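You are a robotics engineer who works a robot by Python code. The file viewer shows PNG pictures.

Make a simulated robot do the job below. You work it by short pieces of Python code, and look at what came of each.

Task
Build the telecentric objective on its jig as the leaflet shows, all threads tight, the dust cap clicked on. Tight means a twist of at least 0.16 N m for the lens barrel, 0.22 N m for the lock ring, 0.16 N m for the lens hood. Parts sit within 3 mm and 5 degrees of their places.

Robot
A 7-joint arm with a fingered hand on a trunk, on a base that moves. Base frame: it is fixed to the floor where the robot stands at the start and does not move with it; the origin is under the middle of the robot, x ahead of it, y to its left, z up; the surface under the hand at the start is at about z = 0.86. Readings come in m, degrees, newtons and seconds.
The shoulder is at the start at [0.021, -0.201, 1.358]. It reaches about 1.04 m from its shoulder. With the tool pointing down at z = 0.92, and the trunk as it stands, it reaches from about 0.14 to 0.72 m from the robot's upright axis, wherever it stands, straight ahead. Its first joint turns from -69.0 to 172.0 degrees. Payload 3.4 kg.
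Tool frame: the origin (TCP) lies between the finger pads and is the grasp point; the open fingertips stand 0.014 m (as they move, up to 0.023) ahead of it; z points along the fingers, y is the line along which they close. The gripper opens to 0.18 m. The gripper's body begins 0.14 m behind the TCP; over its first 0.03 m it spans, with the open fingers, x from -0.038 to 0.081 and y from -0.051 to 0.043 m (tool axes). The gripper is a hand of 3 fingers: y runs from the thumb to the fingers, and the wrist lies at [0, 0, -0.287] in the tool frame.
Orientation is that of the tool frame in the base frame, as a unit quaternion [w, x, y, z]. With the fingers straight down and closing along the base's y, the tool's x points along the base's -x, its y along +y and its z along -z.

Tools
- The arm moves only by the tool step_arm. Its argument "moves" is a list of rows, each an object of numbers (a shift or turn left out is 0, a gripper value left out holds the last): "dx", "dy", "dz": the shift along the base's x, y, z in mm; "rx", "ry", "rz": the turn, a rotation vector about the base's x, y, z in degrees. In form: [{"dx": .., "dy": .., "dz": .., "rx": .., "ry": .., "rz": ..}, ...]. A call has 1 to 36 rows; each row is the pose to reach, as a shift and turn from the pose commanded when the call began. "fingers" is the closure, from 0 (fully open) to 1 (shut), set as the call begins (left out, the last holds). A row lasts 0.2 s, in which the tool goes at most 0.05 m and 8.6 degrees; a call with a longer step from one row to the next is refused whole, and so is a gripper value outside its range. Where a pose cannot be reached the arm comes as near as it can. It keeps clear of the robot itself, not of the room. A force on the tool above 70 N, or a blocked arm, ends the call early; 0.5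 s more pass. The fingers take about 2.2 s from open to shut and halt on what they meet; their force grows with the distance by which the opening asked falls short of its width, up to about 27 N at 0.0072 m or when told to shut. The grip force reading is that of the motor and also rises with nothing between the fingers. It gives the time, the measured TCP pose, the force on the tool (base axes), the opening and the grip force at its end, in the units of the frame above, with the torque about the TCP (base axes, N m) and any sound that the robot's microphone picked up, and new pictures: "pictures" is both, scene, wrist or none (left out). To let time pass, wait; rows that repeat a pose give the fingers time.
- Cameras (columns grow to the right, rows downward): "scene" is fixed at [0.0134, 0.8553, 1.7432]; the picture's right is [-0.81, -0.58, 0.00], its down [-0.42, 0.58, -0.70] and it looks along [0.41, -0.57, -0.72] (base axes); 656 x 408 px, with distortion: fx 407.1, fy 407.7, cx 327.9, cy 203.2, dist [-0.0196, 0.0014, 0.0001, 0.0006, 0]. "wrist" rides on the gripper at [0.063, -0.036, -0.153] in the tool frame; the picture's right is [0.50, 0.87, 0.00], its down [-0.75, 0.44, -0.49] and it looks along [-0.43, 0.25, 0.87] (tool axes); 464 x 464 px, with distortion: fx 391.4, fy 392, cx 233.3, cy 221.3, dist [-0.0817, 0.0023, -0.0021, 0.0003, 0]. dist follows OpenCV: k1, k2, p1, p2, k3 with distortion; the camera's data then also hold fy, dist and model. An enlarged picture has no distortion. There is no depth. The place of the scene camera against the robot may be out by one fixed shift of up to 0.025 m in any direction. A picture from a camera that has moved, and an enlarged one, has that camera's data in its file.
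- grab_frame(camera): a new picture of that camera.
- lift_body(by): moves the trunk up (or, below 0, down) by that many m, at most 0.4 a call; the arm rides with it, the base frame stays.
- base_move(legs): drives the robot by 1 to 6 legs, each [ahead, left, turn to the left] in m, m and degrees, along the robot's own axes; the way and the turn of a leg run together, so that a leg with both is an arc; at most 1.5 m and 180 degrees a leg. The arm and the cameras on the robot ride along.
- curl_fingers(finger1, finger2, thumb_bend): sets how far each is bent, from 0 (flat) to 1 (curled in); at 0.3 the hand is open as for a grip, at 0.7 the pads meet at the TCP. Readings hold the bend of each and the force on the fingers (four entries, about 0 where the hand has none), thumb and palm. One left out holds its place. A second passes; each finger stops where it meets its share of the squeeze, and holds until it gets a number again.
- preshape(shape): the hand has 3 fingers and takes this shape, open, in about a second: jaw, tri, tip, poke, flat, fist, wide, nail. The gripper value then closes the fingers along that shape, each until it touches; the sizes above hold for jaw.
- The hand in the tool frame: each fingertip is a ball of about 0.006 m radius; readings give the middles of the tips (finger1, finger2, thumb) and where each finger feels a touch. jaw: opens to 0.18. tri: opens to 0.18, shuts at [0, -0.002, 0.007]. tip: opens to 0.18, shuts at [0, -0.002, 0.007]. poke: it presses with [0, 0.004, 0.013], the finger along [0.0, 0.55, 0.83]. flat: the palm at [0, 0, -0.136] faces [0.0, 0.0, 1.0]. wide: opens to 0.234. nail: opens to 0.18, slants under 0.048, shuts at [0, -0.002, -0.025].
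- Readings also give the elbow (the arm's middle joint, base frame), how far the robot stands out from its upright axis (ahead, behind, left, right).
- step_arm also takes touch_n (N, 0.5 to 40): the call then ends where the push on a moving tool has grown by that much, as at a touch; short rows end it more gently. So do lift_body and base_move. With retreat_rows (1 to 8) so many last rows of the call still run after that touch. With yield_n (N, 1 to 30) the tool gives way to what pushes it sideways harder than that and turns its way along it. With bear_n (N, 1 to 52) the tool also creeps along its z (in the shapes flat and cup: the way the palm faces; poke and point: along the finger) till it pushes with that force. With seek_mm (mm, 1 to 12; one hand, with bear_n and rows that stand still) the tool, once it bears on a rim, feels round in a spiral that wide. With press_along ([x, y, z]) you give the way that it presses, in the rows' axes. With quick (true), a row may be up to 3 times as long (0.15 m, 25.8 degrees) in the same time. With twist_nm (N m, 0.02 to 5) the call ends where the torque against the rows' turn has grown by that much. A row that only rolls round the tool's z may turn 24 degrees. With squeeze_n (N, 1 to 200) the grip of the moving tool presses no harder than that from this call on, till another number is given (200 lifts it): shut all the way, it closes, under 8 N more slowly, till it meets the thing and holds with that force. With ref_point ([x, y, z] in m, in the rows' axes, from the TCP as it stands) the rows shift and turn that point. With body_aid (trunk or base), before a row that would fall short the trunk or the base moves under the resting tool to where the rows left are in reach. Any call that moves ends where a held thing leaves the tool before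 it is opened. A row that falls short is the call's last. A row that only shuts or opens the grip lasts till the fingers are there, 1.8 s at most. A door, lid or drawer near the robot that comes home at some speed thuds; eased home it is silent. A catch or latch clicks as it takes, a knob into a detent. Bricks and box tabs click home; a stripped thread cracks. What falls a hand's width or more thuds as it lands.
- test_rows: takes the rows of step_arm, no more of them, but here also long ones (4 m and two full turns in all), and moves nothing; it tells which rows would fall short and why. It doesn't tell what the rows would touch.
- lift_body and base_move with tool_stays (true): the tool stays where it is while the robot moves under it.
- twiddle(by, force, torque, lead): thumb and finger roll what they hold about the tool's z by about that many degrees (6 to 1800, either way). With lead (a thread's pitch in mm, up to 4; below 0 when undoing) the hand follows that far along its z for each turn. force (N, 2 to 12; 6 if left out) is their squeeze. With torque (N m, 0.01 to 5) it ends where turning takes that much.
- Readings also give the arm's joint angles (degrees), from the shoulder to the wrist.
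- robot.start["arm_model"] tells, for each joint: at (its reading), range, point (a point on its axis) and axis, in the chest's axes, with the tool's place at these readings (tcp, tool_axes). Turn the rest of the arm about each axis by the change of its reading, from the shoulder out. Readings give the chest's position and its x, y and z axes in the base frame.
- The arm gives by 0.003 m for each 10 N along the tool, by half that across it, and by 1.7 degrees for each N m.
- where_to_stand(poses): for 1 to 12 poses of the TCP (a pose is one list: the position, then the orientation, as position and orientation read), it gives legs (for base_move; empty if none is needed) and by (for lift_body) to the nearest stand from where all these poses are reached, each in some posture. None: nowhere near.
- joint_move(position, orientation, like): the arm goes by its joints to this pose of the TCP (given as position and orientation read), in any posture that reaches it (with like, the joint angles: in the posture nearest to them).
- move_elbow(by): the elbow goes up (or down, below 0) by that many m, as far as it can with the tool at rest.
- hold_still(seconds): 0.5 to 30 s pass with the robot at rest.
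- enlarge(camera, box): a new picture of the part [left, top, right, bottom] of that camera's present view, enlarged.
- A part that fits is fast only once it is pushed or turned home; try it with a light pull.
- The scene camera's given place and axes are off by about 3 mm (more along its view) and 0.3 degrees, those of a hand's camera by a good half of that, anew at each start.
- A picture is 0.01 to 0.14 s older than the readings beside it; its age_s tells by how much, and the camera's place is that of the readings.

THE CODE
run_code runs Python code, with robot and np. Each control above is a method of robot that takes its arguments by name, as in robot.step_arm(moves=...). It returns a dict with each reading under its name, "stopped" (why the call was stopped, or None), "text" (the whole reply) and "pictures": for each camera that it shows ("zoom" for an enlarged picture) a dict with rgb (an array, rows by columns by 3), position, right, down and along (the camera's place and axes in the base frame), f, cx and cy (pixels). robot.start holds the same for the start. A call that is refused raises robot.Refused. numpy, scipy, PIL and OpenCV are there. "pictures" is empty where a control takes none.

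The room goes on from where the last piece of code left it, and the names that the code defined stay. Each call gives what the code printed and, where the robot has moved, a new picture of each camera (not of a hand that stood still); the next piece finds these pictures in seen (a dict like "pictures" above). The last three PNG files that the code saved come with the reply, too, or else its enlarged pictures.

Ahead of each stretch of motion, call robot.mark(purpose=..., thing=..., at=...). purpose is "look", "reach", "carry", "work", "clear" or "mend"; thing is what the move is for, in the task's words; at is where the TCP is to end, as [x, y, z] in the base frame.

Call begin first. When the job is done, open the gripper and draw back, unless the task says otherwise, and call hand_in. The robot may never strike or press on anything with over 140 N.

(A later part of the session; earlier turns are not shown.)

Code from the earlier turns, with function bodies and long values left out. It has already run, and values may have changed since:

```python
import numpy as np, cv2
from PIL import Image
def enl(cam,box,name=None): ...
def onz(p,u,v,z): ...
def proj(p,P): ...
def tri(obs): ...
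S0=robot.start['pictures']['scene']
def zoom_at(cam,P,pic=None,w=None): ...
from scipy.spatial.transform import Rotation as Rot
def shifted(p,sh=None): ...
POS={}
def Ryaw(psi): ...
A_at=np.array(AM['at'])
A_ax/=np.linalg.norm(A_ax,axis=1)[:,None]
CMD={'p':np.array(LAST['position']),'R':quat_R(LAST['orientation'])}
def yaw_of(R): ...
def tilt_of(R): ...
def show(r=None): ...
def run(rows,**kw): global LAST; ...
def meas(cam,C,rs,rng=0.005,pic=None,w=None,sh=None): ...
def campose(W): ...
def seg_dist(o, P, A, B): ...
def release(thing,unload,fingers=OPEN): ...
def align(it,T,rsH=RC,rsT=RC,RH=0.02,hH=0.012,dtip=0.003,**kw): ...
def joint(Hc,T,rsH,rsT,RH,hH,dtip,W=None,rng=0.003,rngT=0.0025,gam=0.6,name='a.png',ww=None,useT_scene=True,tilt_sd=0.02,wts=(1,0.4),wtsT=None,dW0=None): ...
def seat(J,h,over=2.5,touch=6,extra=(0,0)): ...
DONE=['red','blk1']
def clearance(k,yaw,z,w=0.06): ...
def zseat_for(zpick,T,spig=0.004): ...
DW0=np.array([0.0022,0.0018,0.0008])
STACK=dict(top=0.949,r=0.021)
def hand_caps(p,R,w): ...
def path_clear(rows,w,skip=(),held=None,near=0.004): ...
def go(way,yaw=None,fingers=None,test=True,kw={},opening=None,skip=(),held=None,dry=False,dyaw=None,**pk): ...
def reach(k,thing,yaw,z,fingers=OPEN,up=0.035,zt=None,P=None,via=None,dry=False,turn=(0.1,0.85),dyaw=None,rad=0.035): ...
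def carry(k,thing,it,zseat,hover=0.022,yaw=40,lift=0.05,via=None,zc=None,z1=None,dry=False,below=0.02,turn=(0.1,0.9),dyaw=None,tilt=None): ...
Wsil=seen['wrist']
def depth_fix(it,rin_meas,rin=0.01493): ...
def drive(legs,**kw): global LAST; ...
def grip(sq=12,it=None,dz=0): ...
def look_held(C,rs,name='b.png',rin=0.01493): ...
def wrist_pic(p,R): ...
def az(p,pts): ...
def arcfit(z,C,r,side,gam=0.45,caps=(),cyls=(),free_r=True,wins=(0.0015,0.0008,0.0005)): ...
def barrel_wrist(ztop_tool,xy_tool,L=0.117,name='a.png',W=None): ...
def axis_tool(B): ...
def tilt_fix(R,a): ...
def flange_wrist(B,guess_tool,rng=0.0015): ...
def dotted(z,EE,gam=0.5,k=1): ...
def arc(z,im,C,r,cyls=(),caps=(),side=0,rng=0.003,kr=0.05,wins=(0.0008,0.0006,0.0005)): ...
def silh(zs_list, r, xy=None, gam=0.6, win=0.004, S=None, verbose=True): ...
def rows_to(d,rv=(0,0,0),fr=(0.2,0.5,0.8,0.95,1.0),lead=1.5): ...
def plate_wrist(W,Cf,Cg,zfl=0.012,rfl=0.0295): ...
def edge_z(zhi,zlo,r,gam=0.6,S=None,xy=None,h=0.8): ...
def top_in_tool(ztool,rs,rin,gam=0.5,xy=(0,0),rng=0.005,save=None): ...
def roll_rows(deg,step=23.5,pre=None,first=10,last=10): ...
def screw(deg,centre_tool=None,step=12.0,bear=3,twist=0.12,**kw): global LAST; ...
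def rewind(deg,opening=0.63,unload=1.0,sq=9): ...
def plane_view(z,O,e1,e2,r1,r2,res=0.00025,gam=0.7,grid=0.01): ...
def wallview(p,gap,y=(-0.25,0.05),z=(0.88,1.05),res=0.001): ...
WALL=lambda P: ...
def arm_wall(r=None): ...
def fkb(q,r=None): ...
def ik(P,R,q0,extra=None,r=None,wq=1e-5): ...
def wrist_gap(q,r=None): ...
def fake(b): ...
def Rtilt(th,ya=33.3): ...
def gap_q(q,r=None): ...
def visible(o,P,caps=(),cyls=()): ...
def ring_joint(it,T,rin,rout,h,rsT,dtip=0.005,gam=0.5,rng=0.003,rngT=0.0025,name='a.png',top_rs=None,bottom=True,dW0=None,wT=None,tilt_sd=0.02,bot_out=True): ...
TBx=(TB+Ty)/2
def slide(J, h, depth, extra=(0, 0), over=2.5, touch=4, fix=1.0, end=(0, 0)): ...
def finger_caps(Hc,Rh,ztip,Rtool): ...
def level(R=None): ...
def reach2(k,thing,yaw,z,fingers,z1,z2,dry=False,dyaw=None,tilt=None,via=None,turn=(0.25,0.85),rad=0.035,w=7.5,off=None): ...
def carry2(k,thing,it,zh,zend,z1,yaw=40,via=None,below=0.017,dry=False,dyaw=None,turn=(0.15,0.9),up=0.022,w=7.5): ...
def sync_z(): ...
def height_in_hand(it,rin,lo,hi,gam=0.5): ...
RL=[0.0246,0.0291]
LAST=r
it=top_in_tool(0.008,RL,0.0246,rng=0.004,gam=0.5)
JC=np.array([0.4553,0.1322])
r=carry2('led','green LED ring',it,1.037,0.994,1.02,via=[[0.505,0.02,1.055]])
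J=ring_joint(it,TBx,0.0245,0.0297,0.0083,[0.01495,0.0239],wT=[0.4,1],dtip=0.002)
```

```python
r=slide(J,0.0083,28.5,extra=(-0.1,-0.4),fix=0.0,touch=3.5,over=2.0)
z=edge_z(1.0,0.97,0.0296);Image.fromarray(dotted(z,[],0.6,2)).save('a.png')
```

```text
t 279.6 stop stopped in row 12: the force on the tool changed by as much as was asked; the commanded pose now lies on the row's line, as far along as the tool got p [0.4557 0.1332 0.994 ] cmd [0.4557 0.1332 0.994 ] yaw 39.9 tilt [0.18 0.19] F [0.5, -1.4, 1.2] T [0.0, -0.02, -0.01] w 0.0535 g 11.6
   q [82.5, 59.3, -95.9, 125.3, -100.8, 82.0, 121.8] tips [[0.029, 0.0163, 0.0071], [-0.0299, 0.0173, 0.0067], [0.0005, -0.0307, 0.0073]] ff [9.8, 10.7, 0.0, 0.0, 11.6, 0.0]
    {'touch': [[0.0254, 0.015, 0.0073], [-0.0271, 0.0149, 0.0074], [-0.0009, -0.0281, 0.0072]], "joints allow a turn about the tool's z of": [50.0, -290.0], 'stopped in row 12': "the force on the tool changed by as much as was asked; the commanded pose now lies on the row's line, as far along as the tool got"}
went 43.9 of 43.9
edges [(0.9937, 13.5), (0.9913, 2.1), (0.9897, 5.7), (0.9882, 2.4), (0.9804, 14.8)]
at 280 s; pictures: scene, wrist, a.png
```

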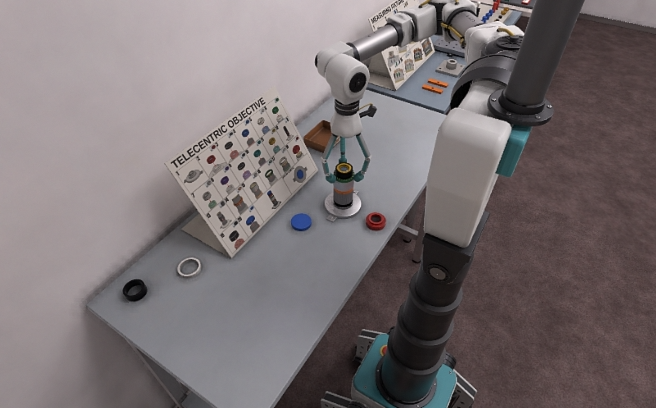

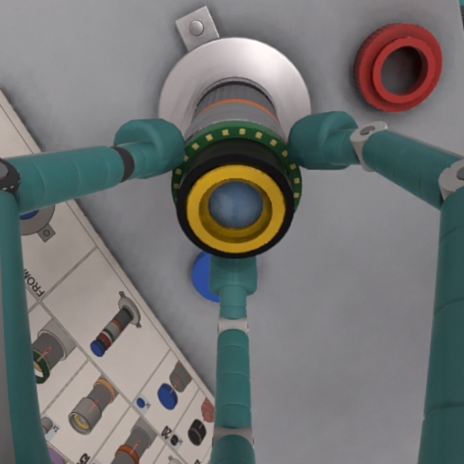

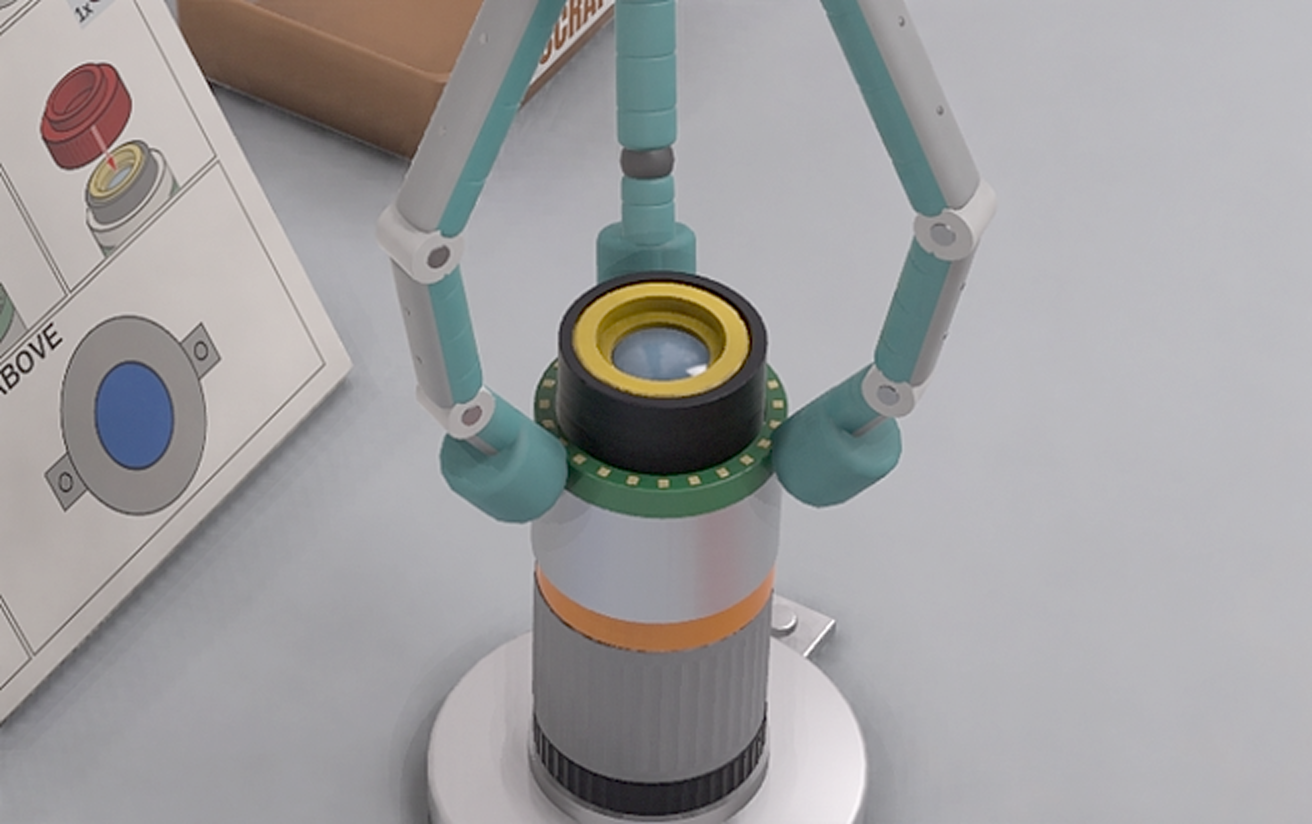

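```python
DONE.append('led')
print('leaflet top-left',onz(shifted(S0),165,164,1.121).round(3),'top-right',onz(shifted(S0),272,86,1.121).round(3))
print('wheel',onz(shifted(S0),381,374,0.05).round(3),onz(shifted(S0),516,354,0.05).round(3))
Bk=wrist_pic([0.3277,0.4634,0.8772],Ryaw(45.2))
print('bench leg',onz(Wsil,303,217,0).round(3),onz(Bk,368,93,0).round(3),tri([(Wsil,303,217),(Bk,368,93)]))
print('shelf corner',tri([(Wsil,320,258),(Bk,407,112)]))
bnow=np.array(LAST['robot x, y, heading']);print(bnow)
def emu(poses,b):
    rows=[]
    for P,psi in poses:
        Q=Rot.from_euler('z',bnow[2]-b[2],degrees=True).apply(np.array(P,float)-[b[0],b[1],0])+[bnow[0],bnow[1],0]
        d=(Q-CMD['p'])*1000;rows.append(dict(dx=d[0],dy=d[1],dz=d[2],rz=psi+bnow[2]-b[2]-yaw_of(CMD['R'])))
    return (robot.test_rows(moves=rows).get('would fall short') or 'ok')[:170]
Jx,Jy=JC
def trip(k,psi,z,zu,psiJ=40): P=POS[k];return [([Jx,Jy,1.06],psiJ),([P[0],P[1],zu],psi),([P[0],P[1],z],psi),([P[0],P[1],zu],psi),([Jx,Jy,1.08],psiJ),([Jx,Jy,1.01],psiJ)]
for b in [tuple(bnow),(0.091,0.287,20),(0.091,0.287,48),(-0.05,0.30,75),(-0.07,0.29,90),(0.07,0.36,10)]:
    print(b)
    for k,psi,z,zu in (('diff',55,0.873,0.93),('lock',130,0.88,1.03),('hood',130,0.88,0.94),('cap',40,0.874,1.05)):
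        print('   ',k,emu(trip(k,psi,z,zu,psiJ=psi),b))
```

```text
leaflet top-left [0.74  0.48  1.121] top-right [0.77  0.062 1.121]
wheel [0.208 0.185 0.05 ] [-0.221 -0.224  0.05 ]
bench leg [0.017 0.684 0.   ] [0.024 0.679 0.   ] (array([0.02613653, 0.6733842 , 0.01985649]), [np.float64(0.0030439451785319567), np.float64(0.0030439451785319338)])
shelf corner (array([0.01178474, 0.67363297, 0.2292686 ]), [np.float64(0.0005027250238353834), np.float64(0.0005027250238352522)])
[0.0908 0.2869 4.9   ]
(np.float64(0.0908), np.float64(0.2869), np.float64(4.9))
    diff ok
    lock ok
    hood row 2, 3, 4, 5 (row 2: joint 2 at its end (1 is at the shoulder); short by 0.121 m and 0.0 degrees; another posture of the arm reaches the last pose; with body_aid the ro
    cap ok
(0.091, 0.287, 20)
    diff ok
    lock row 2, 3, 4, 5 (row 2: joint 4 at its end (1 is at the shoulder); short by 0.061 m and 0.0 degrees; another posture of the arm reaches the last pose; with body_aid the ro
    hood row 2, 3, 4, 5 (row 2: joint 4 at its end (1 is at the shoulder); short by 0.061 m and 0.0 degrees; another posture of the arm reaches the last pose; with body_aid the ro
    cap ok
(0.091, 0.287, 48)
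    diff row 1, 2, 5, 6 (row 1: joint 4 at its end (1 is at the shoulder); short by 0.125 m and 11.0 degrees; the last pose is in reach with the trunk moved by 0.05 m; with body_a
    lock row 1, 2, 3, 4, 5, 6 (row 1: joint 4 at its end (1 is at the shoulder); short by 0.125 m and 20.0 degrees; the last pose is in reach with the trunk moved by 0.05 m; with 
    hood row 1, 2, 5, 6 (row 1: joint 4 at its end (1 is at the shoulder); short by 0.125 m and 20.0 degrees; the last pose is in reach with the trunk moved by 0.05 m; with body_a
    cap row 1, 2, 5, 6 (row 1: joint 4 at its end (1 is at the shoulder); short by 0.125 m and 18.0 degrees; the last pose is in reach with the trunk moved by 0.05 m; with body_a
(-0.05, 0.3, 75)
    diff row 1, 2, 5, 6 (row 1: joint 4 at its end (1 is at the shoulder); short by 0.329 m and 35.0 degrees; another posture of the arm reaches the last pose; with body_aid the r
    lock row 1, 2, 3, 4, 5, 6 (row 1: joint 4 at its end (1 is at the shoulder); short by 0.329 m and 13.0 degrees; another posture of the arm reaches the last pose; with body_aid
    hood row 1, 2, 5, 6 (row 1: joint 4 at its end (1 is at the shoulder); short by 0.329 m and 13.0 degrees; another posture of the arm reaches the last pose; with body_aid the r
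    cap row 1, 2, 5, 6 (row 1: joint 4 at its end (1 is at the shoulder); short by 0.329 m and 44.0 degrees; another posture of the arm reaches the last pose; with body_aid the r
(-0.07, 0.29, 90)
    diff row 1, 2 (row 1: joint 4 at its end (1 is at the shoulder); short by 0.467 m and 54.0 degrees; another posture of the arm reaches the last pose; with body_aid the robot l
    lock row 1, 2, 3, 4, 5, 6 (row 1: joint 4 at its end (1 is at the shoulder); short by 0.467 m and 3.0 degrees; another posture of the arm reaches the last pose; with body_aid 
    hood row 1, 2, 5 (row 1: joint 4 at its end (1 is at the shoulder); short by 0.467 m and 3.0 degrees; another posture of the arm reaches the last pose; with body_aid the robot
    cap row 1, 2, 3, 4 (row 1: joint 4 at its end (1 is at the shoulder); short by 0.467 m and 65.0 degrees; another posture of the arm reaches the last pose; with body_aid the r
(0.07, 0.36, 10)
    diff ok
    lock row 2, 4 (row 2: joint 4 at its end (1 is at the shoulder); short by 0.006 m and 0.0 degrees; another posture of the arm reaches the last pose; with body_aid the robot lo
    hood row 2, 3, 4, 5 (row 2: joint 2, 4 at its end (1 is at the shoulder); short by 0.059 m and 0.0 degrees; another posture of the arm reaches the last pose; with body_aid the
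    cap ok
at 280 s; pictures: scene, wrist
```

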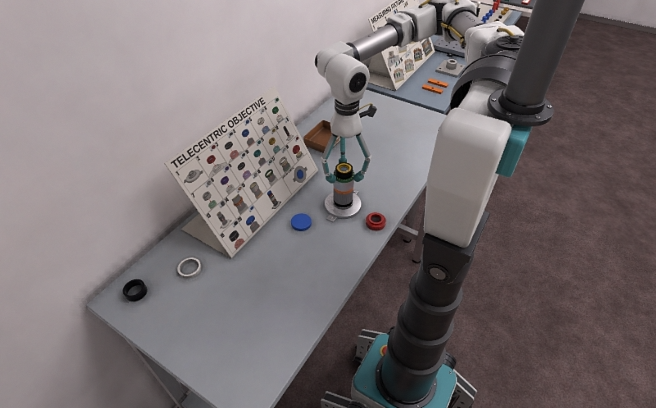

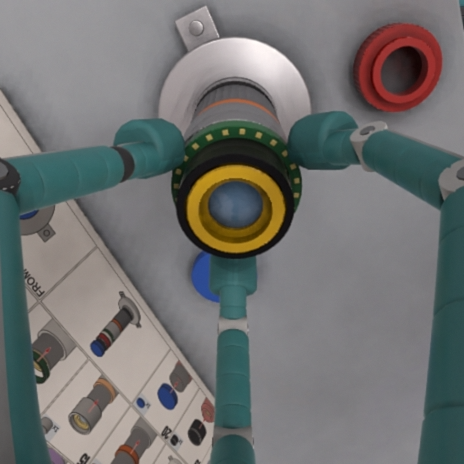

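```python
def wrist_frame(q,r=None,P=None):
    p,R,pts=fkb(q,r);wr,ax=wrist_gap(q,r)
    Rr=np.eye(3)
    for i in range(4): Rr=Rr@Rot.from_rotvec(A_ax[i]*np.radians(q[i]-A_at[i])).as_matrix()
    f=np.array((r or LAST)['chest axes']).T@Rr@A_ax[4]
    if P is not None: wr=wr+(P-p)
    return wr,-ax,f
def wrist_pts(q,r=None,P=None,a=0.092,rb=0.04,back=0.085):
    wr,s,f=wrist_frame(q,r,P);u=np.cross(s,f);out=[]
    for t in np.linspace(0,2*np.pi,28):
        out+=[wr+s*a+rb*(np.cos(t)*f+np.sin(t)*u),wr+s*0.045+rb*(np.cos(t)*f+np.sin(t)*u),wr-s*0.045+0.045*(np.cos(t)*f+np.sin(t)*u)]
    for t in np.linspace(0,back,8):
        for sg in (-1,1): out.append(wr+s*a-f*t+sg*rb*u)
    for t in np.linspace(0.09,0.25,8):
        for sg in (-1,1): out+=[wr-f*t+sg*0.035*u,wr-f*t+sg*0.035*s]
    return np.array(out)
zs=shifted(enl('scene',[290,20,430,130]));q=np.array(LAST['joint angles'])
Pw=wrist_pts(q,P=CMD['p']+[0.003,0.0035,0.0035]);print(wrist_frame(q))
Image.fromarray(dotted(zs,[proj(zs,Pw)],0.8,2)).save('a.png')
zl=shifted(enl('scene',[140,140,249,208]));Image.fromarray(dotted(zl,[],0.8,1)).save('b.png')
```

```text
(array([0.45014395, 0.13452529, 1.28306467]), array([ 0.94906745, -0.3151375 ,  0.00553283]), array([ 0.31293495,  0.94011879, -0.13525592]))
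at 280 s; pictures: a.png, b.png
```

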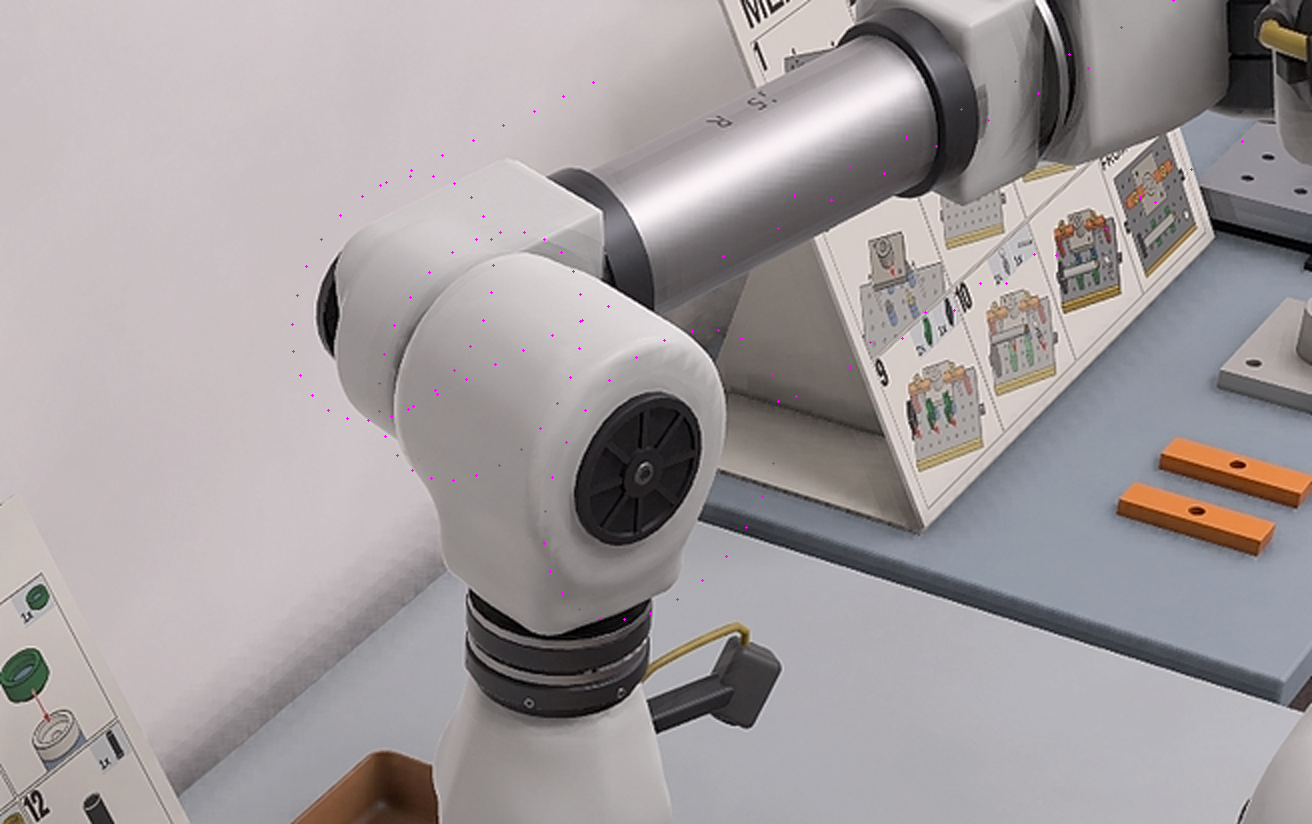

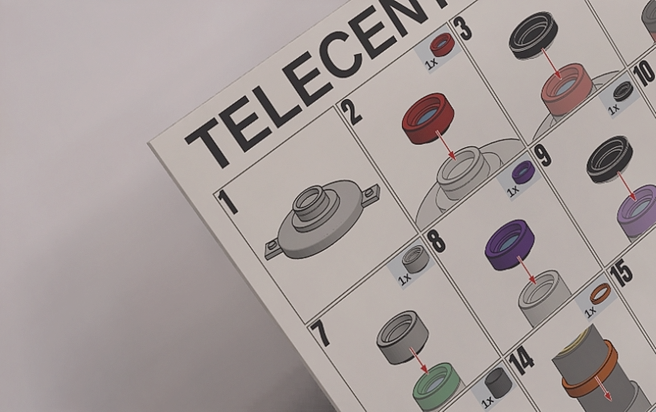

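```python
cTL=onz(zl,147,143,1.121);print(cTL)
LQ=np.array([[0.594,0.469,0.86],[0.606,0.055,0.86],[0.770,0.062,1.121],cTL])
uu,vv=np.meshgrid(np.linspace(0,1,90),np.linspace(0,1,70));uu=uu.reshape(-1,1);vv=vv.reshape(-1,1)
LP=(LQ[0]*(1-uu)+LQ[1]*uu)*(1-vv)+(LQ[3]*(1-uu)+LQ[2]*uu)*vv
def arm_spheres(q,r=None):
    wr,s,f=wrist_frame(q,r);S=[(wr+s*a,0.042) for a in (-0.005,0.01)]+[(wr+s*0.055-f*t,0.036) for t in np.linspace(0,0.3,16)]
    p,R,_=fkb(q,r)
    S+=[(p+R.apply([0,0,-z]),rr) for z,rr in ((0.165,0.048),(0.21,0.032),(0.25,0.04))]+[(p+R.apply([0.07,-0.04,-0.168]),0.025)]
    return S
def arm_clear(q,r=None):
    S=arm_spheres(q,r);return round(min(np.linalg.norm(LP-c,axis=1).min()-rr for c,rr in S)*1000),round(min(WALL(c)-rr for c,rr in S)*1000)
for q3 in (-95,-108,-120):
    for psi in (45,55):
        q,e=ik(np.array([0.652,0.562,0.878]),Ryaw(psi),np.array([80,-10,-108,45,-85,70,100.]),lambda q,pts:np.array([(q[2]-q3)*1e-3]))
        print('diff',q.round(0),round(e,4),arm_clear(q))
for hd in (42,48,55):
    rr=fake((0.091,0.287,hd))
    for th in (0,3):
        q,e=ik(np.array([0.706,0.689,0.885]),Rtilt(th,100),np.array([80,10,-108,45,-85,70,100.]),lambda q,pts:np.array([(q[2]+108)*1e-3]),rr)
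        print('hood',hd,th,q.round(0),round(e,4),arm_clear(q,rr))
```

```text
[0.74294521 0.47953871 1.121     ]
diff [ 72. -23. -95.  16. -97.  74.  90.] 0.0028 (37, 98)
diff [ 72. -23. -95.  16. -97.  74.  80.] 0.0028 (25, 98)
diff [  74.  -23. -108.   17.  -83.   72.   91.] 0.0034 (38, 98)
diff [  74.  -23. -108.   17.  -83.   72.   81.] 0.0034 (25, 98)
diff [  76.  -23. -120.   18.  -71.   70.   91.] 0.0043 (38, 99)
diff [  76.  -23. -120.   18.  -71.   70.   81.] 0.0043 (26, 99)
hood 42 0 [  76.    1. -108.    8.  -74.   73.   38.] 0.0 (106, 32)
hood 42 3 [  78.    6. -108.   20.  -78.   70.   46.] 0.0 (107, 42)
hood 48 0 [  78.   16. -108.   28.  -76.   70.   49.] 0.0 (97, 26)
hood 48 3 [  79.   18. -108.   33.  -80.   68.   53.] 0.0 (101, 38)
hood 55 0 [  80.   29. -108.   40.  -78.   68.   55.] 0.0 (94, 23)
hood 55 3 [  80.   30. -108.   44.  -82.   67.   59.] 0.0 (99, 36)
at 280 s; pictures: none, as the robot has not moved
```

```python
STACK['r']=0.029
r=release('green LED ring',0.5,fingers=0.57);sync_z()
POS['diff'][:2]=[0.6545,0.561]
rows=reach2('diff','white diffuser ring',50,0.876,0.57,1.06,0.945,via=[[0.475,0.27,1.055],[0.52,0.52,0.99]],dry=True,rad=0.05)
print(robot.test_rows(moves=rows+[dict(rows[-1],dz=rows[-1]['dz']-4,dy=rows[-1]['dy']+3,dx=rows[-1]['dx']+3)])['text'])
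```

```text
t 281.1 stop None p [0.4557 0.1333 0.9937] cmd [0.4559 0.1297 0.9936] yaw 39.9 tilt [0.14 0.29] F [0.6, 0.1, 0.6] T [0.01, -0.03, 0.03] w 0.0776 g 0.1
   q [82.5, 59.3, -96.0, 125.4, -100.9, 82.0, 121.8] tips [[0.0394, 0.0217, 0.0073], [-0.039, 0.023, 0.0068], [0.0006, -0.0449, 0.0068]] ff [0.0, 0.0, 0.0, 0.1, 0.0, 0.0]
    {"joints allow a turn about the tool's z of": [50.0, -290.0]}
z sync mm -0.8 xy [-0.3  3.   1.2]
clear mm [(7, 'leaflet'), (21, 'stack'), (39, 'hood')] rows 19
every row is in reach
fingertips at the last pose, as now bent (base frame): [[0.613, 0.546, 0.866], [0.663, 0.607, 0.866], [0.689, 0.533, 0.866]]
at 281 s; pictures: scene, wrist
```

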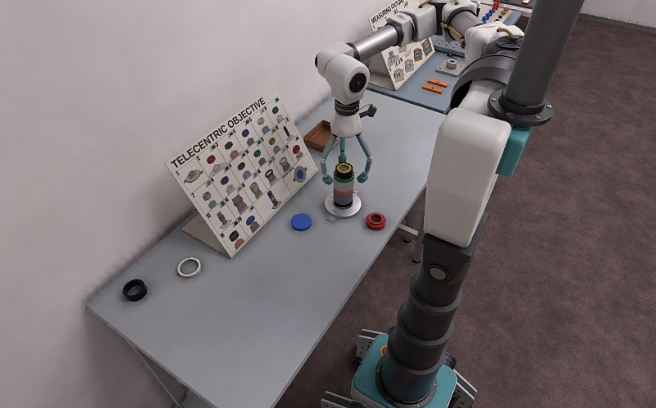

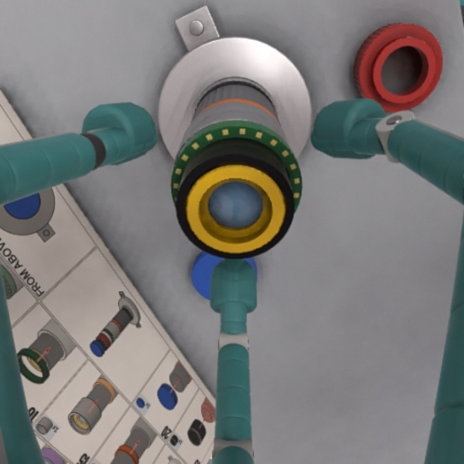

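```python
from scipy.spatial import cKDTree
foot=np.array([[0.594,0.469,0.862],[0.790,0.480,0.862]])
side=np.concatenate([foot[0]+np.outer(np.linspace(0,1,40),foot[1]-foot[0]),foot[1]+np.outer(np.linspace(0,1,50),cTL-foot[1])])
LT=cKDTree(np.concatenate([LP,side]))
def leaf_clear(rows,w):
    best={}
    for a in rows:
        p=CMD['p']+np.array([a['dx'],a['dy'],a['dz']])/1000+[0.002,0.003,0.002];R=Rot.from_rotvec([a['rx'],a['ry'],a['rz']],degrees=True)*CMD['R']
        for i,(A,B,rr) in enumerate(hand_caps(p,R,w)):
            d=LT.query(A+np.outer(np.linspace(0,1,5),B-A))[0].min()-rr;nm='cam' if i==10 else 'body' if i==9 else 'f%d'%(i//3)
            best[nm]=min(best.get(nm,9),d)
    return {k:round(float(v)*1000) for k,v in best.items()}
for ya in (35,42,50):
    rows=reach2('diff','white diffuser ring',ya,0.876,0.57,1.06,0.925,via=[[0.475,0.27,1.055],[0.52,0.555,0.98]],dry=True,rad=0.05);print(ya,leaf_clear(rows,0.077))
```

```text
clear mm [(-3, 'leaflet'), (21, 'stack'), (36, 'hood')] rows 20
35 {'f0': 72, 'f1': 105, 'f2': 8, 'body': 43, 'cam': 42}
clear mm [(3, 'leaflet'), (21, 'stack'), (36, 'hood')] rows 20
42 {'f0': 65, 'f1': 107, 'f2': 13, 'body': 43, 'cam': 34}
clear mm [(11, 'leaflet'), (21, 'stack'), (39, 'hood')] rows 20
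50 {'f0': 56, 'f1': 109, 'f2': 22, 'body': 43, 'cam': 25}
at 281 s; pictures: scene, wrist
```

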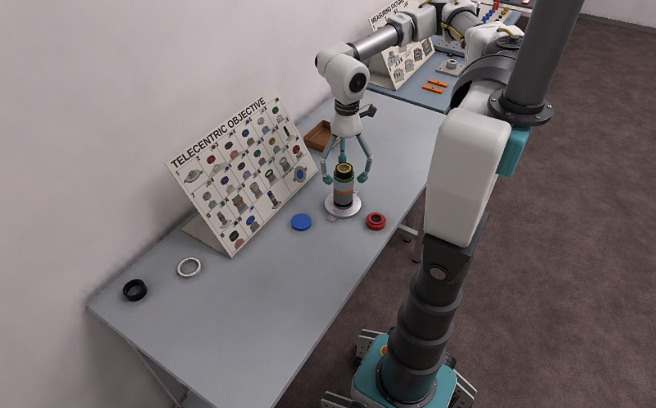

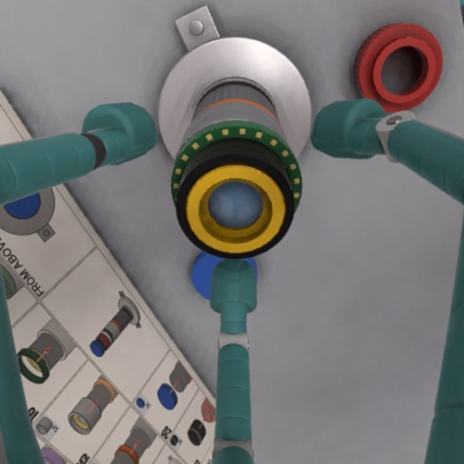

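```python
r=reach2('diff','white diffuser ring',51,0.877,0.57,1.06,0.925,via=[[0.475,0.27,1.055],[0.52,0.555,0.98]],rad=0.05)
RD_=[0.0246,0.0295]
it=top_in_tool(0.0105,RD_,0.0246,save='a.png',rng=0.007,gam=0.7)
hD=height_in_hand(it,0.0246,0.004,0.015,gam=0.8)
W=robot.grab_frame(camera='wrist')['pictures']['wrist'];print(campose(W)[0]-CMD['p'],tilt_of(campose(W)[1]),LAST['trunk travel left (down, up)'])
```

```text
clear mm [(13, 'leaflet'), (21, 'stack'), (39, 'hood')] rows 20
t 286.3 stop None p [0.652  0.5598 0.8776] cmd [0.6529 0.5563 0.877 ] yaw 50.8 tilt [0.1  0.05] F [-0.4, -0.2, 0.7] T [-0.01, 0.01, -0.02] w 0.0775 g 0.0
   q [72.2, -21.2, -94.4, 20.0, -98.1, 74.8, 86.7] tips [[0.0394, 0.0217, 0.0073], [-0.039, 0.023, 0.0068], [0.0006, -0.0449, 0.0068]] ff [0.0, 0.1, 0.1, 0.0, 0.0, 0.0]
    {"joints allow a turn about the tool's z of": [80.0, -260.0]}
top in tool [0.001  0.0008 0.0102] [24.6 29.6] [160, 160]
height 0.0088
[-0.00027311  0.00305909  0.00157206] [0.06448503 0.04700973] [-0.477, 0.065]
at 286 s; pictures: scene, wrist, a.png
```

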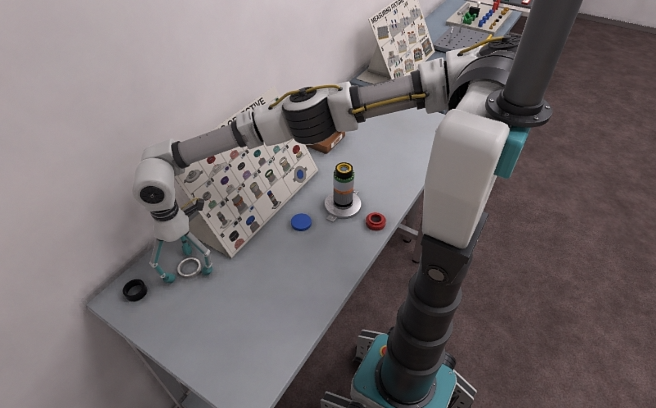

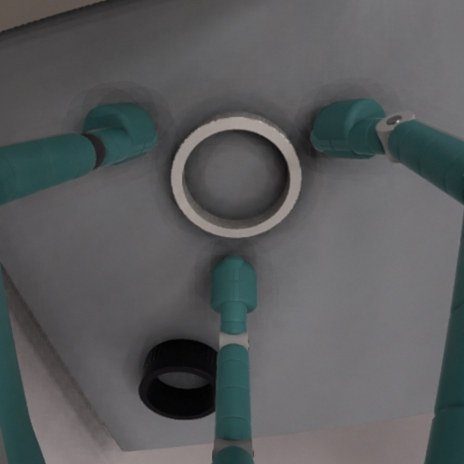

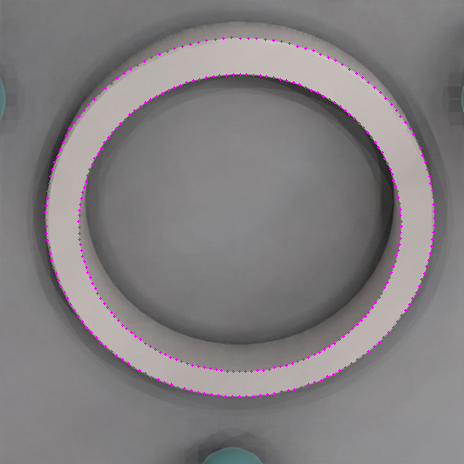

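```python
mh=meas('wrist',POS['hood']-DW0,[0.0214,0.026],pic=W,rng=0.006);print('hood',mh['C'],mh['rs'])
Image.fromarray(dotted(zoom_at('wrist',POS['hood']-[0,0,0.01],W,w=100),[],0.4,2)).save('b.png')
c0=CMD['p'].copy();R0=CMD['R']
r=run([dict(dz=-1.8),dict(dz=-3.0)])
r=grip(11)
it=top_in_tool(0.0075,RD_,0.0246,rng=0.004,gam=0.7,save='a.png')
```

```text
hood [0.7056756  0.68808097 0.8802    ] [0.02165649 0.02591039]
t 287.0 stop None p [0.6521 0.559  0.8753] cmd [0.6529 0.5563 0.874 ] yaw 50.8 tilt [0.1  0.05] F [0.2, -0.6, -0.1] T [0.0, 0.0, -0.04] w 0.0775 g 0.0
   q [72.0, -21.1, -94.5, 19.9, -98.1, 74.7, 86.6] tips [[0.0394, 0.0217, 0.0073], [-0.039, 0.023, 0.0068], [0.0006, -0.0449, 0.0068]] ff [0.0, 0.0, 0.0, 0.0, 0.0, 0.1]
    {"joints allow a turn about the tool's z of": [80.0, -250.0]}
t 288.6 stop None p [0.6522 0.5588 0.8755] cmd [0.6529 0.5563 0.874 ] yaw 50.8 tilt [0.1  0.05] F [0.5, -1.5, -0.2] T [0.04, 0.0, 0.01] w 0.0545 g 10.9
   q [71.9, -21.4, -94.4, 19.3, -98.1, 74.6, 86.3] tips [[0.0287, 0.0169, 0.0073], [-0.0294, 0.0164, 0.0073], [-0.0002, -0.032, 0.0059]] ff [9.1, 9.4, 0.0, 0.0, 10.0, 0.1]
    {'mean force': [-0.1, -0.16, -0.11], 'touch': [[0.0259, 0.0153, 0.0071], [-0.0258, 0.0139, 0.0067], [-0.0013, -0.0277, 0.0061]], "joints allow a turn about the tool's z of": [80.0, -250.0]}
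top in tool [-0.0006  0.0021  0.0073] [24.6  29.59] [160, 151]
at 289 s; pictures: scene, wrist, b.png, a.png
```

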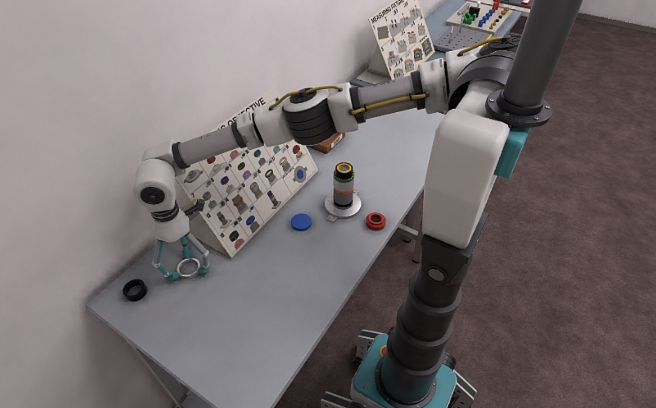

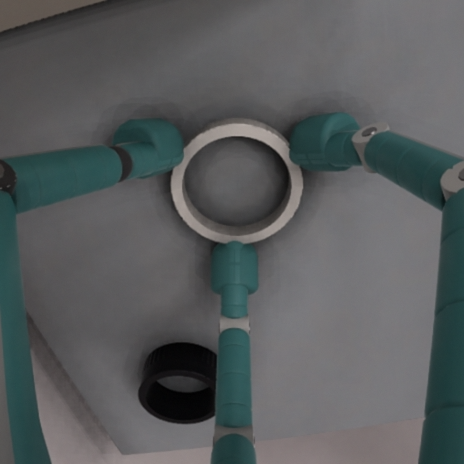

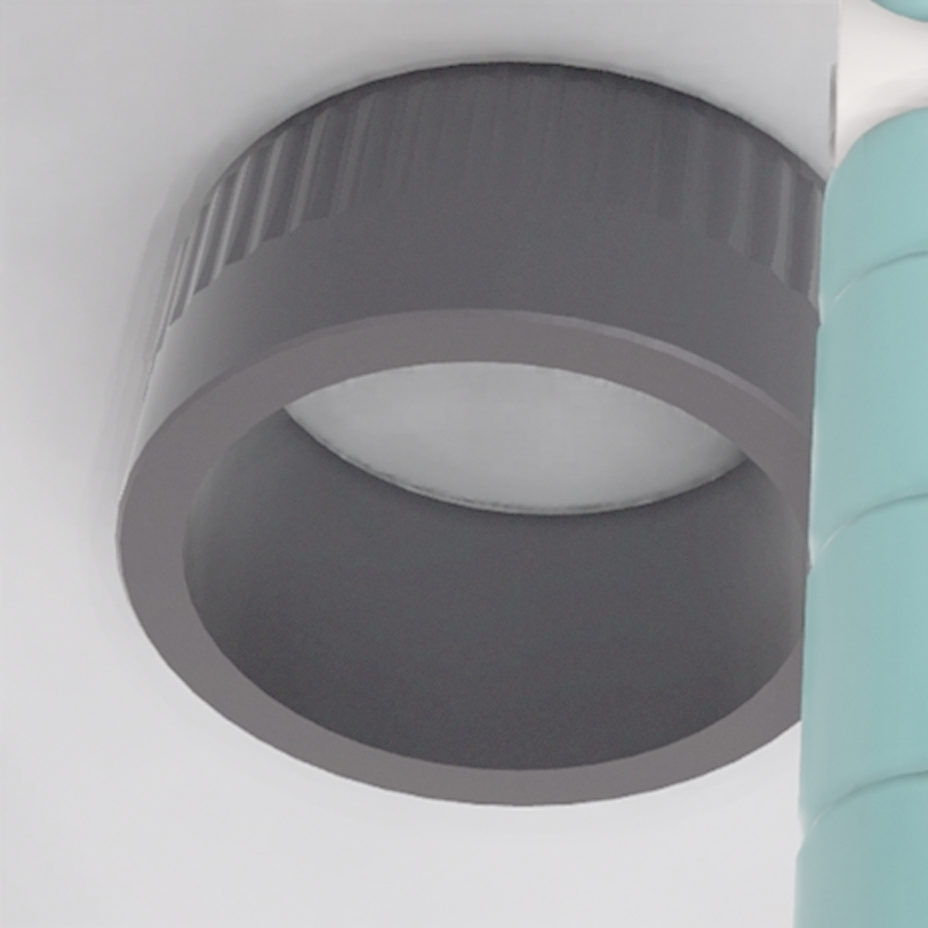

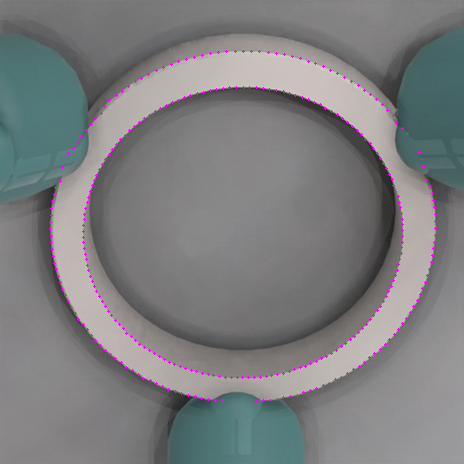

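```python
JC=np.array([0.4552,0.1324])
kw=dict(via=[[0.52,0.555,0.98],[0.475,0.27,1.055]])
rows=carry2('diff','white diffuser ring',it,1.037,1.002,0.925,dry=True,turn=(0.3,0.9),**kw);lc=leaf_clear(rows,0.055);print(lc);assert min(lc.values())>12
r=carry2('diff','white diffuser ring',it,1.037,1.002,0.925,turn=(0.3,0.9),**kw)
J=ring_joint(it,TBx,0.0245,0.0298,0.0088,[0.01495,0.0239],wT=[0.4,1],dtip=0.002,gam=0.7)
```

```text
clear mm [(20, 'leaflet'), (28, 'stack'), (49, 'hood')] rows 19
{'f0': 58, 'f1': 110, 'f2': 30, 'body': 45, 'cam': 28}
clear mm [(20, 'leaflet'), (28, 'stack'), (49, 'hood')] rows 19
t 293.6 stop None p [0.4557 0.1324 1.0378] cmd [0.4561 0.1304 1.037 ] yaw 39.9 tilt [-0.08  0.22] F [0.0, -0.5, 0.7] T [0.03, 0.01, 0.0] w 0.0551 g 11.0
   q [87.3, 59.8, -93.6, 126.5, -94.9, 86.1, 121.7] tips [[0.0273, 0.0172, 0.0074], [-0.0294, 0.0164, 0.0073], [-0.0002, -0.032, 0.0059]] ff [8.9, 10.4, 0.0, 0.1, 10.3, 0.1]
    {'touch': [[0.0247, 0.0153, 0.0071], [-0.0264, 0.0144, 0.0063], [-0.0008, -0.0283, 0.0057]], "joints allow a turn about the tool's z of": [50.0, -290.0]}
top-target [-0.09 -0.69 24.66] mouth-target [-0.1  -0.7  15.86] tilt [0.06 0.06] dW [2.9 1.9 0.8] res 0.035
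   r [('H', -0.0088, np.float64(24.43)), ('H', -0.0088, np.float64(29.79)), ('H', 0, np.float64(24.49)), ('H', 0, np.float64(29.38)), ('T', 0, np.float64(14.99)), ('T', 0, np.float64(23.4))] n [159, 150, 127, 96, 160, 74, 71, 46, 17] in tool [-0.0007  0.0014  0.0063] hand tilt [-0.17  0.08]
at 294 s; pictures: scene, wrist, a.png
```

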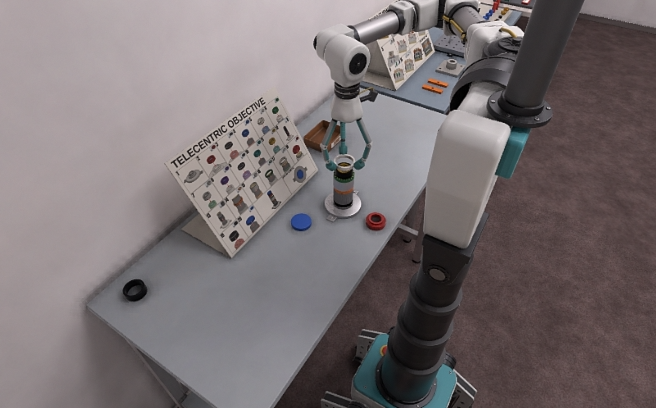

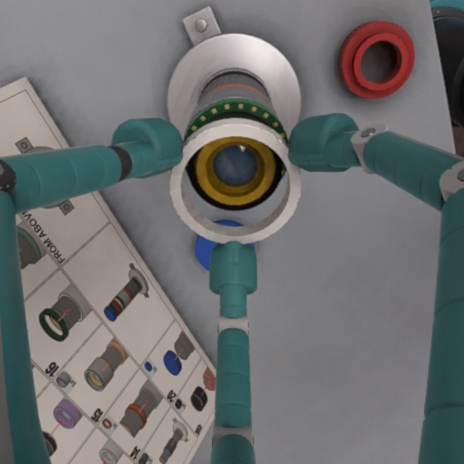

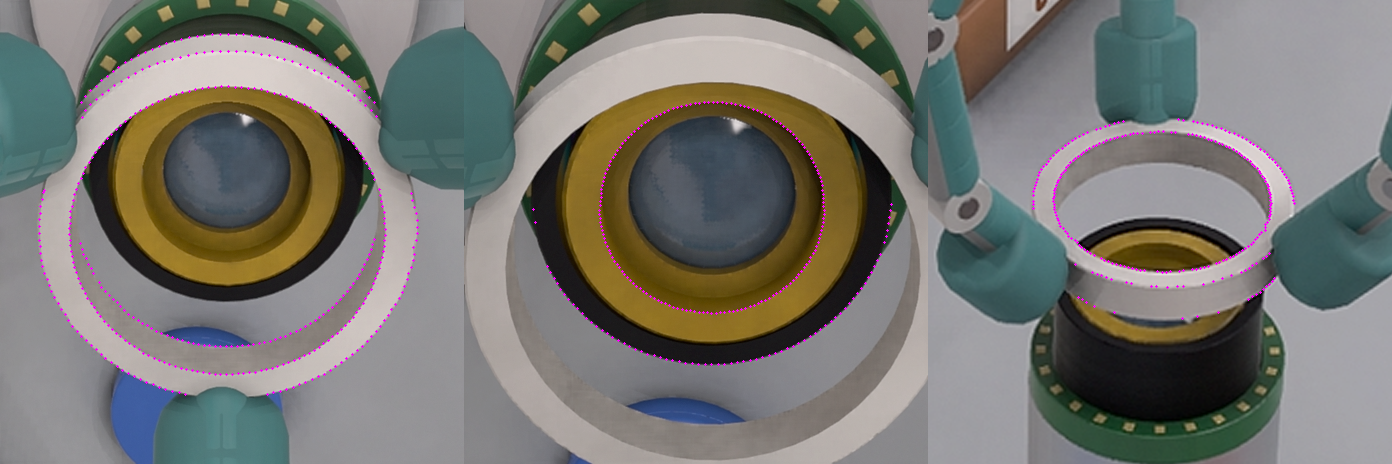

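```python
r=slide(J,0.0088,20.3,extra=(-0.1,-0.4),fix=0.0,touch=3.5,over=2.0)
z=edge_z(1.008,0.975,0.0297);Image.fromarray(dotted(z,[],0.6,2)).save('a.png')
```

```text
t 296.7 stop stopped in row 11: the force on the tool changed by as much as was asked; the commanded pose now lies on the row's line, as far along as the tool got p [0.4551 0.1327 1.0035] cmd [0.4551 0.1327 1.0035] yaw 39.9 tilt [-0.08  0.22] F [-0.3, 0.4, 2.4] T [0.02, -0.05, 0.02] w 0.0554 g 10.8
   q [83.5, 59.2, -95.1, 125.5, -99.1, 83.3, 121.7] tips [[0.0273, 0.0172, 0.0074], [-0.0302, 0.0157, 0.0068], [-0.0002, -0.032, 0.0059]] ff [9.5, 11.1, 0.0, 0.0, 10.4, 0.1]
    {'touch': [[0.0251, 0.0148, 0.0072], [-0.0255, 0.0143, 0.0078], [-0.0008, -0.0289, 0.0058]], "joints allow a turn about the tool's z of": [50.0, -290.0], 'stopped in row 11': "the force on the tool changed by as much as was asked; the commanded pose now lies on the row's line, as far along as the tool got"}
went 34.3 of 36.2
edges [(1.0046, 22.5), (1.0043, 23.9), (1.0001, 3.3), (0.9989, 4.1), (0.9897, 19.8), (0.9807, 13.8)]
at 297 s; pictures: scene, wrist, a.png
```

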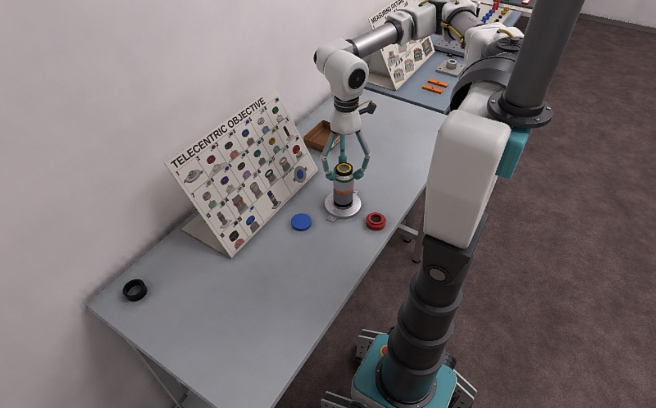

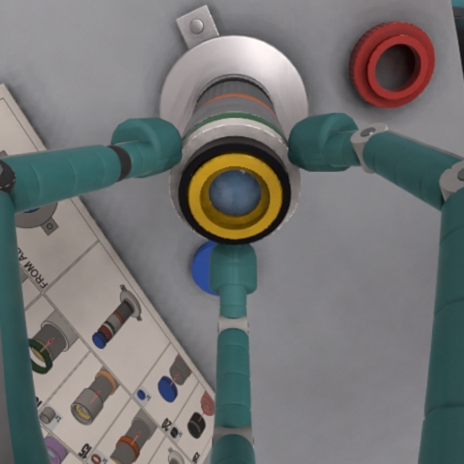

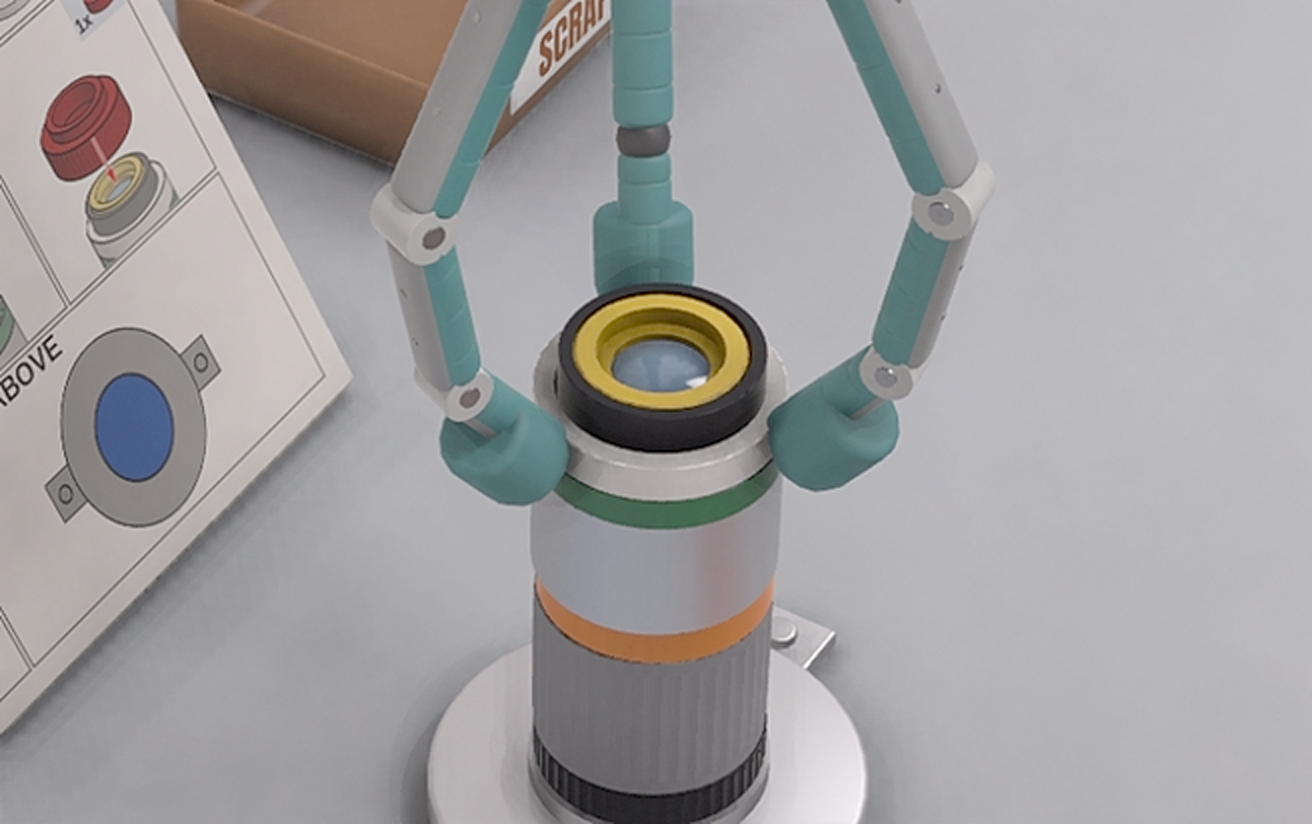

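```python
import inspect
DONE.append('diff'); release('white diffuser ring',0.5,fingers=0.57); sync_z()
z=edge_z(1.012,0.975,0.0298)
Image.fromarray(z['rgb']).save('s.png')
print(POS['lock'])
for yaw in (90,100,110,120,130,140,150,-20,-10,0,10,20,30,40):
    try:
        print('yaw',yaw,'clear',clearance('lock',yaw,0.879,0.0774)); rows=reach2('lock','red lock ring',yaw,0.879,0.57,1.035,0.97,dry=True,via=[[0.36,0.137,1.035]])
    except Exception as e: print(yaw,e)
```

```text
t 298.3 stop None p [0.4527 0.1332 1.0021] cmd [0.4561 0.1307 1.0032] yaw 39.9 tilt [-0.08  0.22] F [0.0, 0.4, -0.7] T [0.02, 0.04, -0.02] w 0.0767 g 0.1
   q [83.5, 59.3, -95.1, 125.7, -99.2, 83.3, 121.8] tips [[0.0396, 0.0225, 0.0071], [-0.0383, 0.0214, 0.0065], [0.0004, -0.0455, 0.0082]] ff [0.0, 0.1, 0.0, 0.1, 0.0, 0.0]
    {"joints allow a turn about the tool's z of": [50.0, -290.0]}
z sync mm -1.4 xy [0.3 1.3 1.3]
edges [(1.0043, 25.9), (1.0002, 3.1), (0.9988, 4.3), (0.9896, 20.1), (0.9807, 14.9)]
[0.34111088 0.13999931 0.8817    ]
yaw 90 clear (np.float64(-5.2), 'jig')
clear mm [(-6, 'stack'), (-5, 'jig'), (125, 'cap')] rows 15
yaw 100 clear (np.float64(-3.5), 'jig')
clear mm [(-4, 'jig'), (-4, 'stack'), (116, 'cap')] rows 17
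yaw 110 clear (np.float64(0.6), 'jig')
clear mm [(-1, 'stack'), (0, 'jig'), (110, 'cap')] rows 20
yaw 120 clear (np.float64(7.2), 'jig')
clear mm [(0, 'stack'), (7, 'jig'), (106, 'cap')] rows 22
yaw 130 clear (np.float64(15.9), 'jig')
clear mm [(0, 'stack'), (16, 'jig'), (106, 'cap')] rows 24
yaw 140 clear (np.float64(25.5), 'jig')
clear mm [(0, 'stack'), (25, 'jig'), (109, 'cap')] rows 26
yaw 150 clear (np.float64(29.5), 'jig')
clear mm [(0, 'stack'), (29, 'jig'), (115, 'cap')] rows 28
yaw -20 clear (np.float64(-2.0), 'jig')
clear mm [(-2, 'jig'), (2, 'stack'), (120, 'cap')] rows 17
yaw -10 clear (np.float64(1.5), 'jig')
clear mm [(2, 'jig'), (9, 'stack'), (113, 'cap')] rows 15
yaw 0 clear (np.float64(7.4), 'jig')
clear mm [(8, 'jig'), (9, 'stack'), (110, 'cap')] rows 13
yaw 10 clear (np.float64(15.3), 'jig')
clear mm [(8, 'stack'), (16, 'jig'), (109, 'cap')] rows 11
yaw 20 clear (np.float64(24.3), 'jig')
clear mm [(8, 'stack'), (25, 'jig'), (112, 'cap')] rows 10
yaw 30 clear (np.float64(30.9), 'jig')
clear mm [(8, 'stack'), (31, 'jig'), (117, 'cap')] rows 10
yaw 40 clear (np.float64(21.3), 'jig')
clear mm [(8, 'stack'), (22, 'jig'), (124, 'cap')] rows 10
at 298 s; pictures: scene, wrist, s.png
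```

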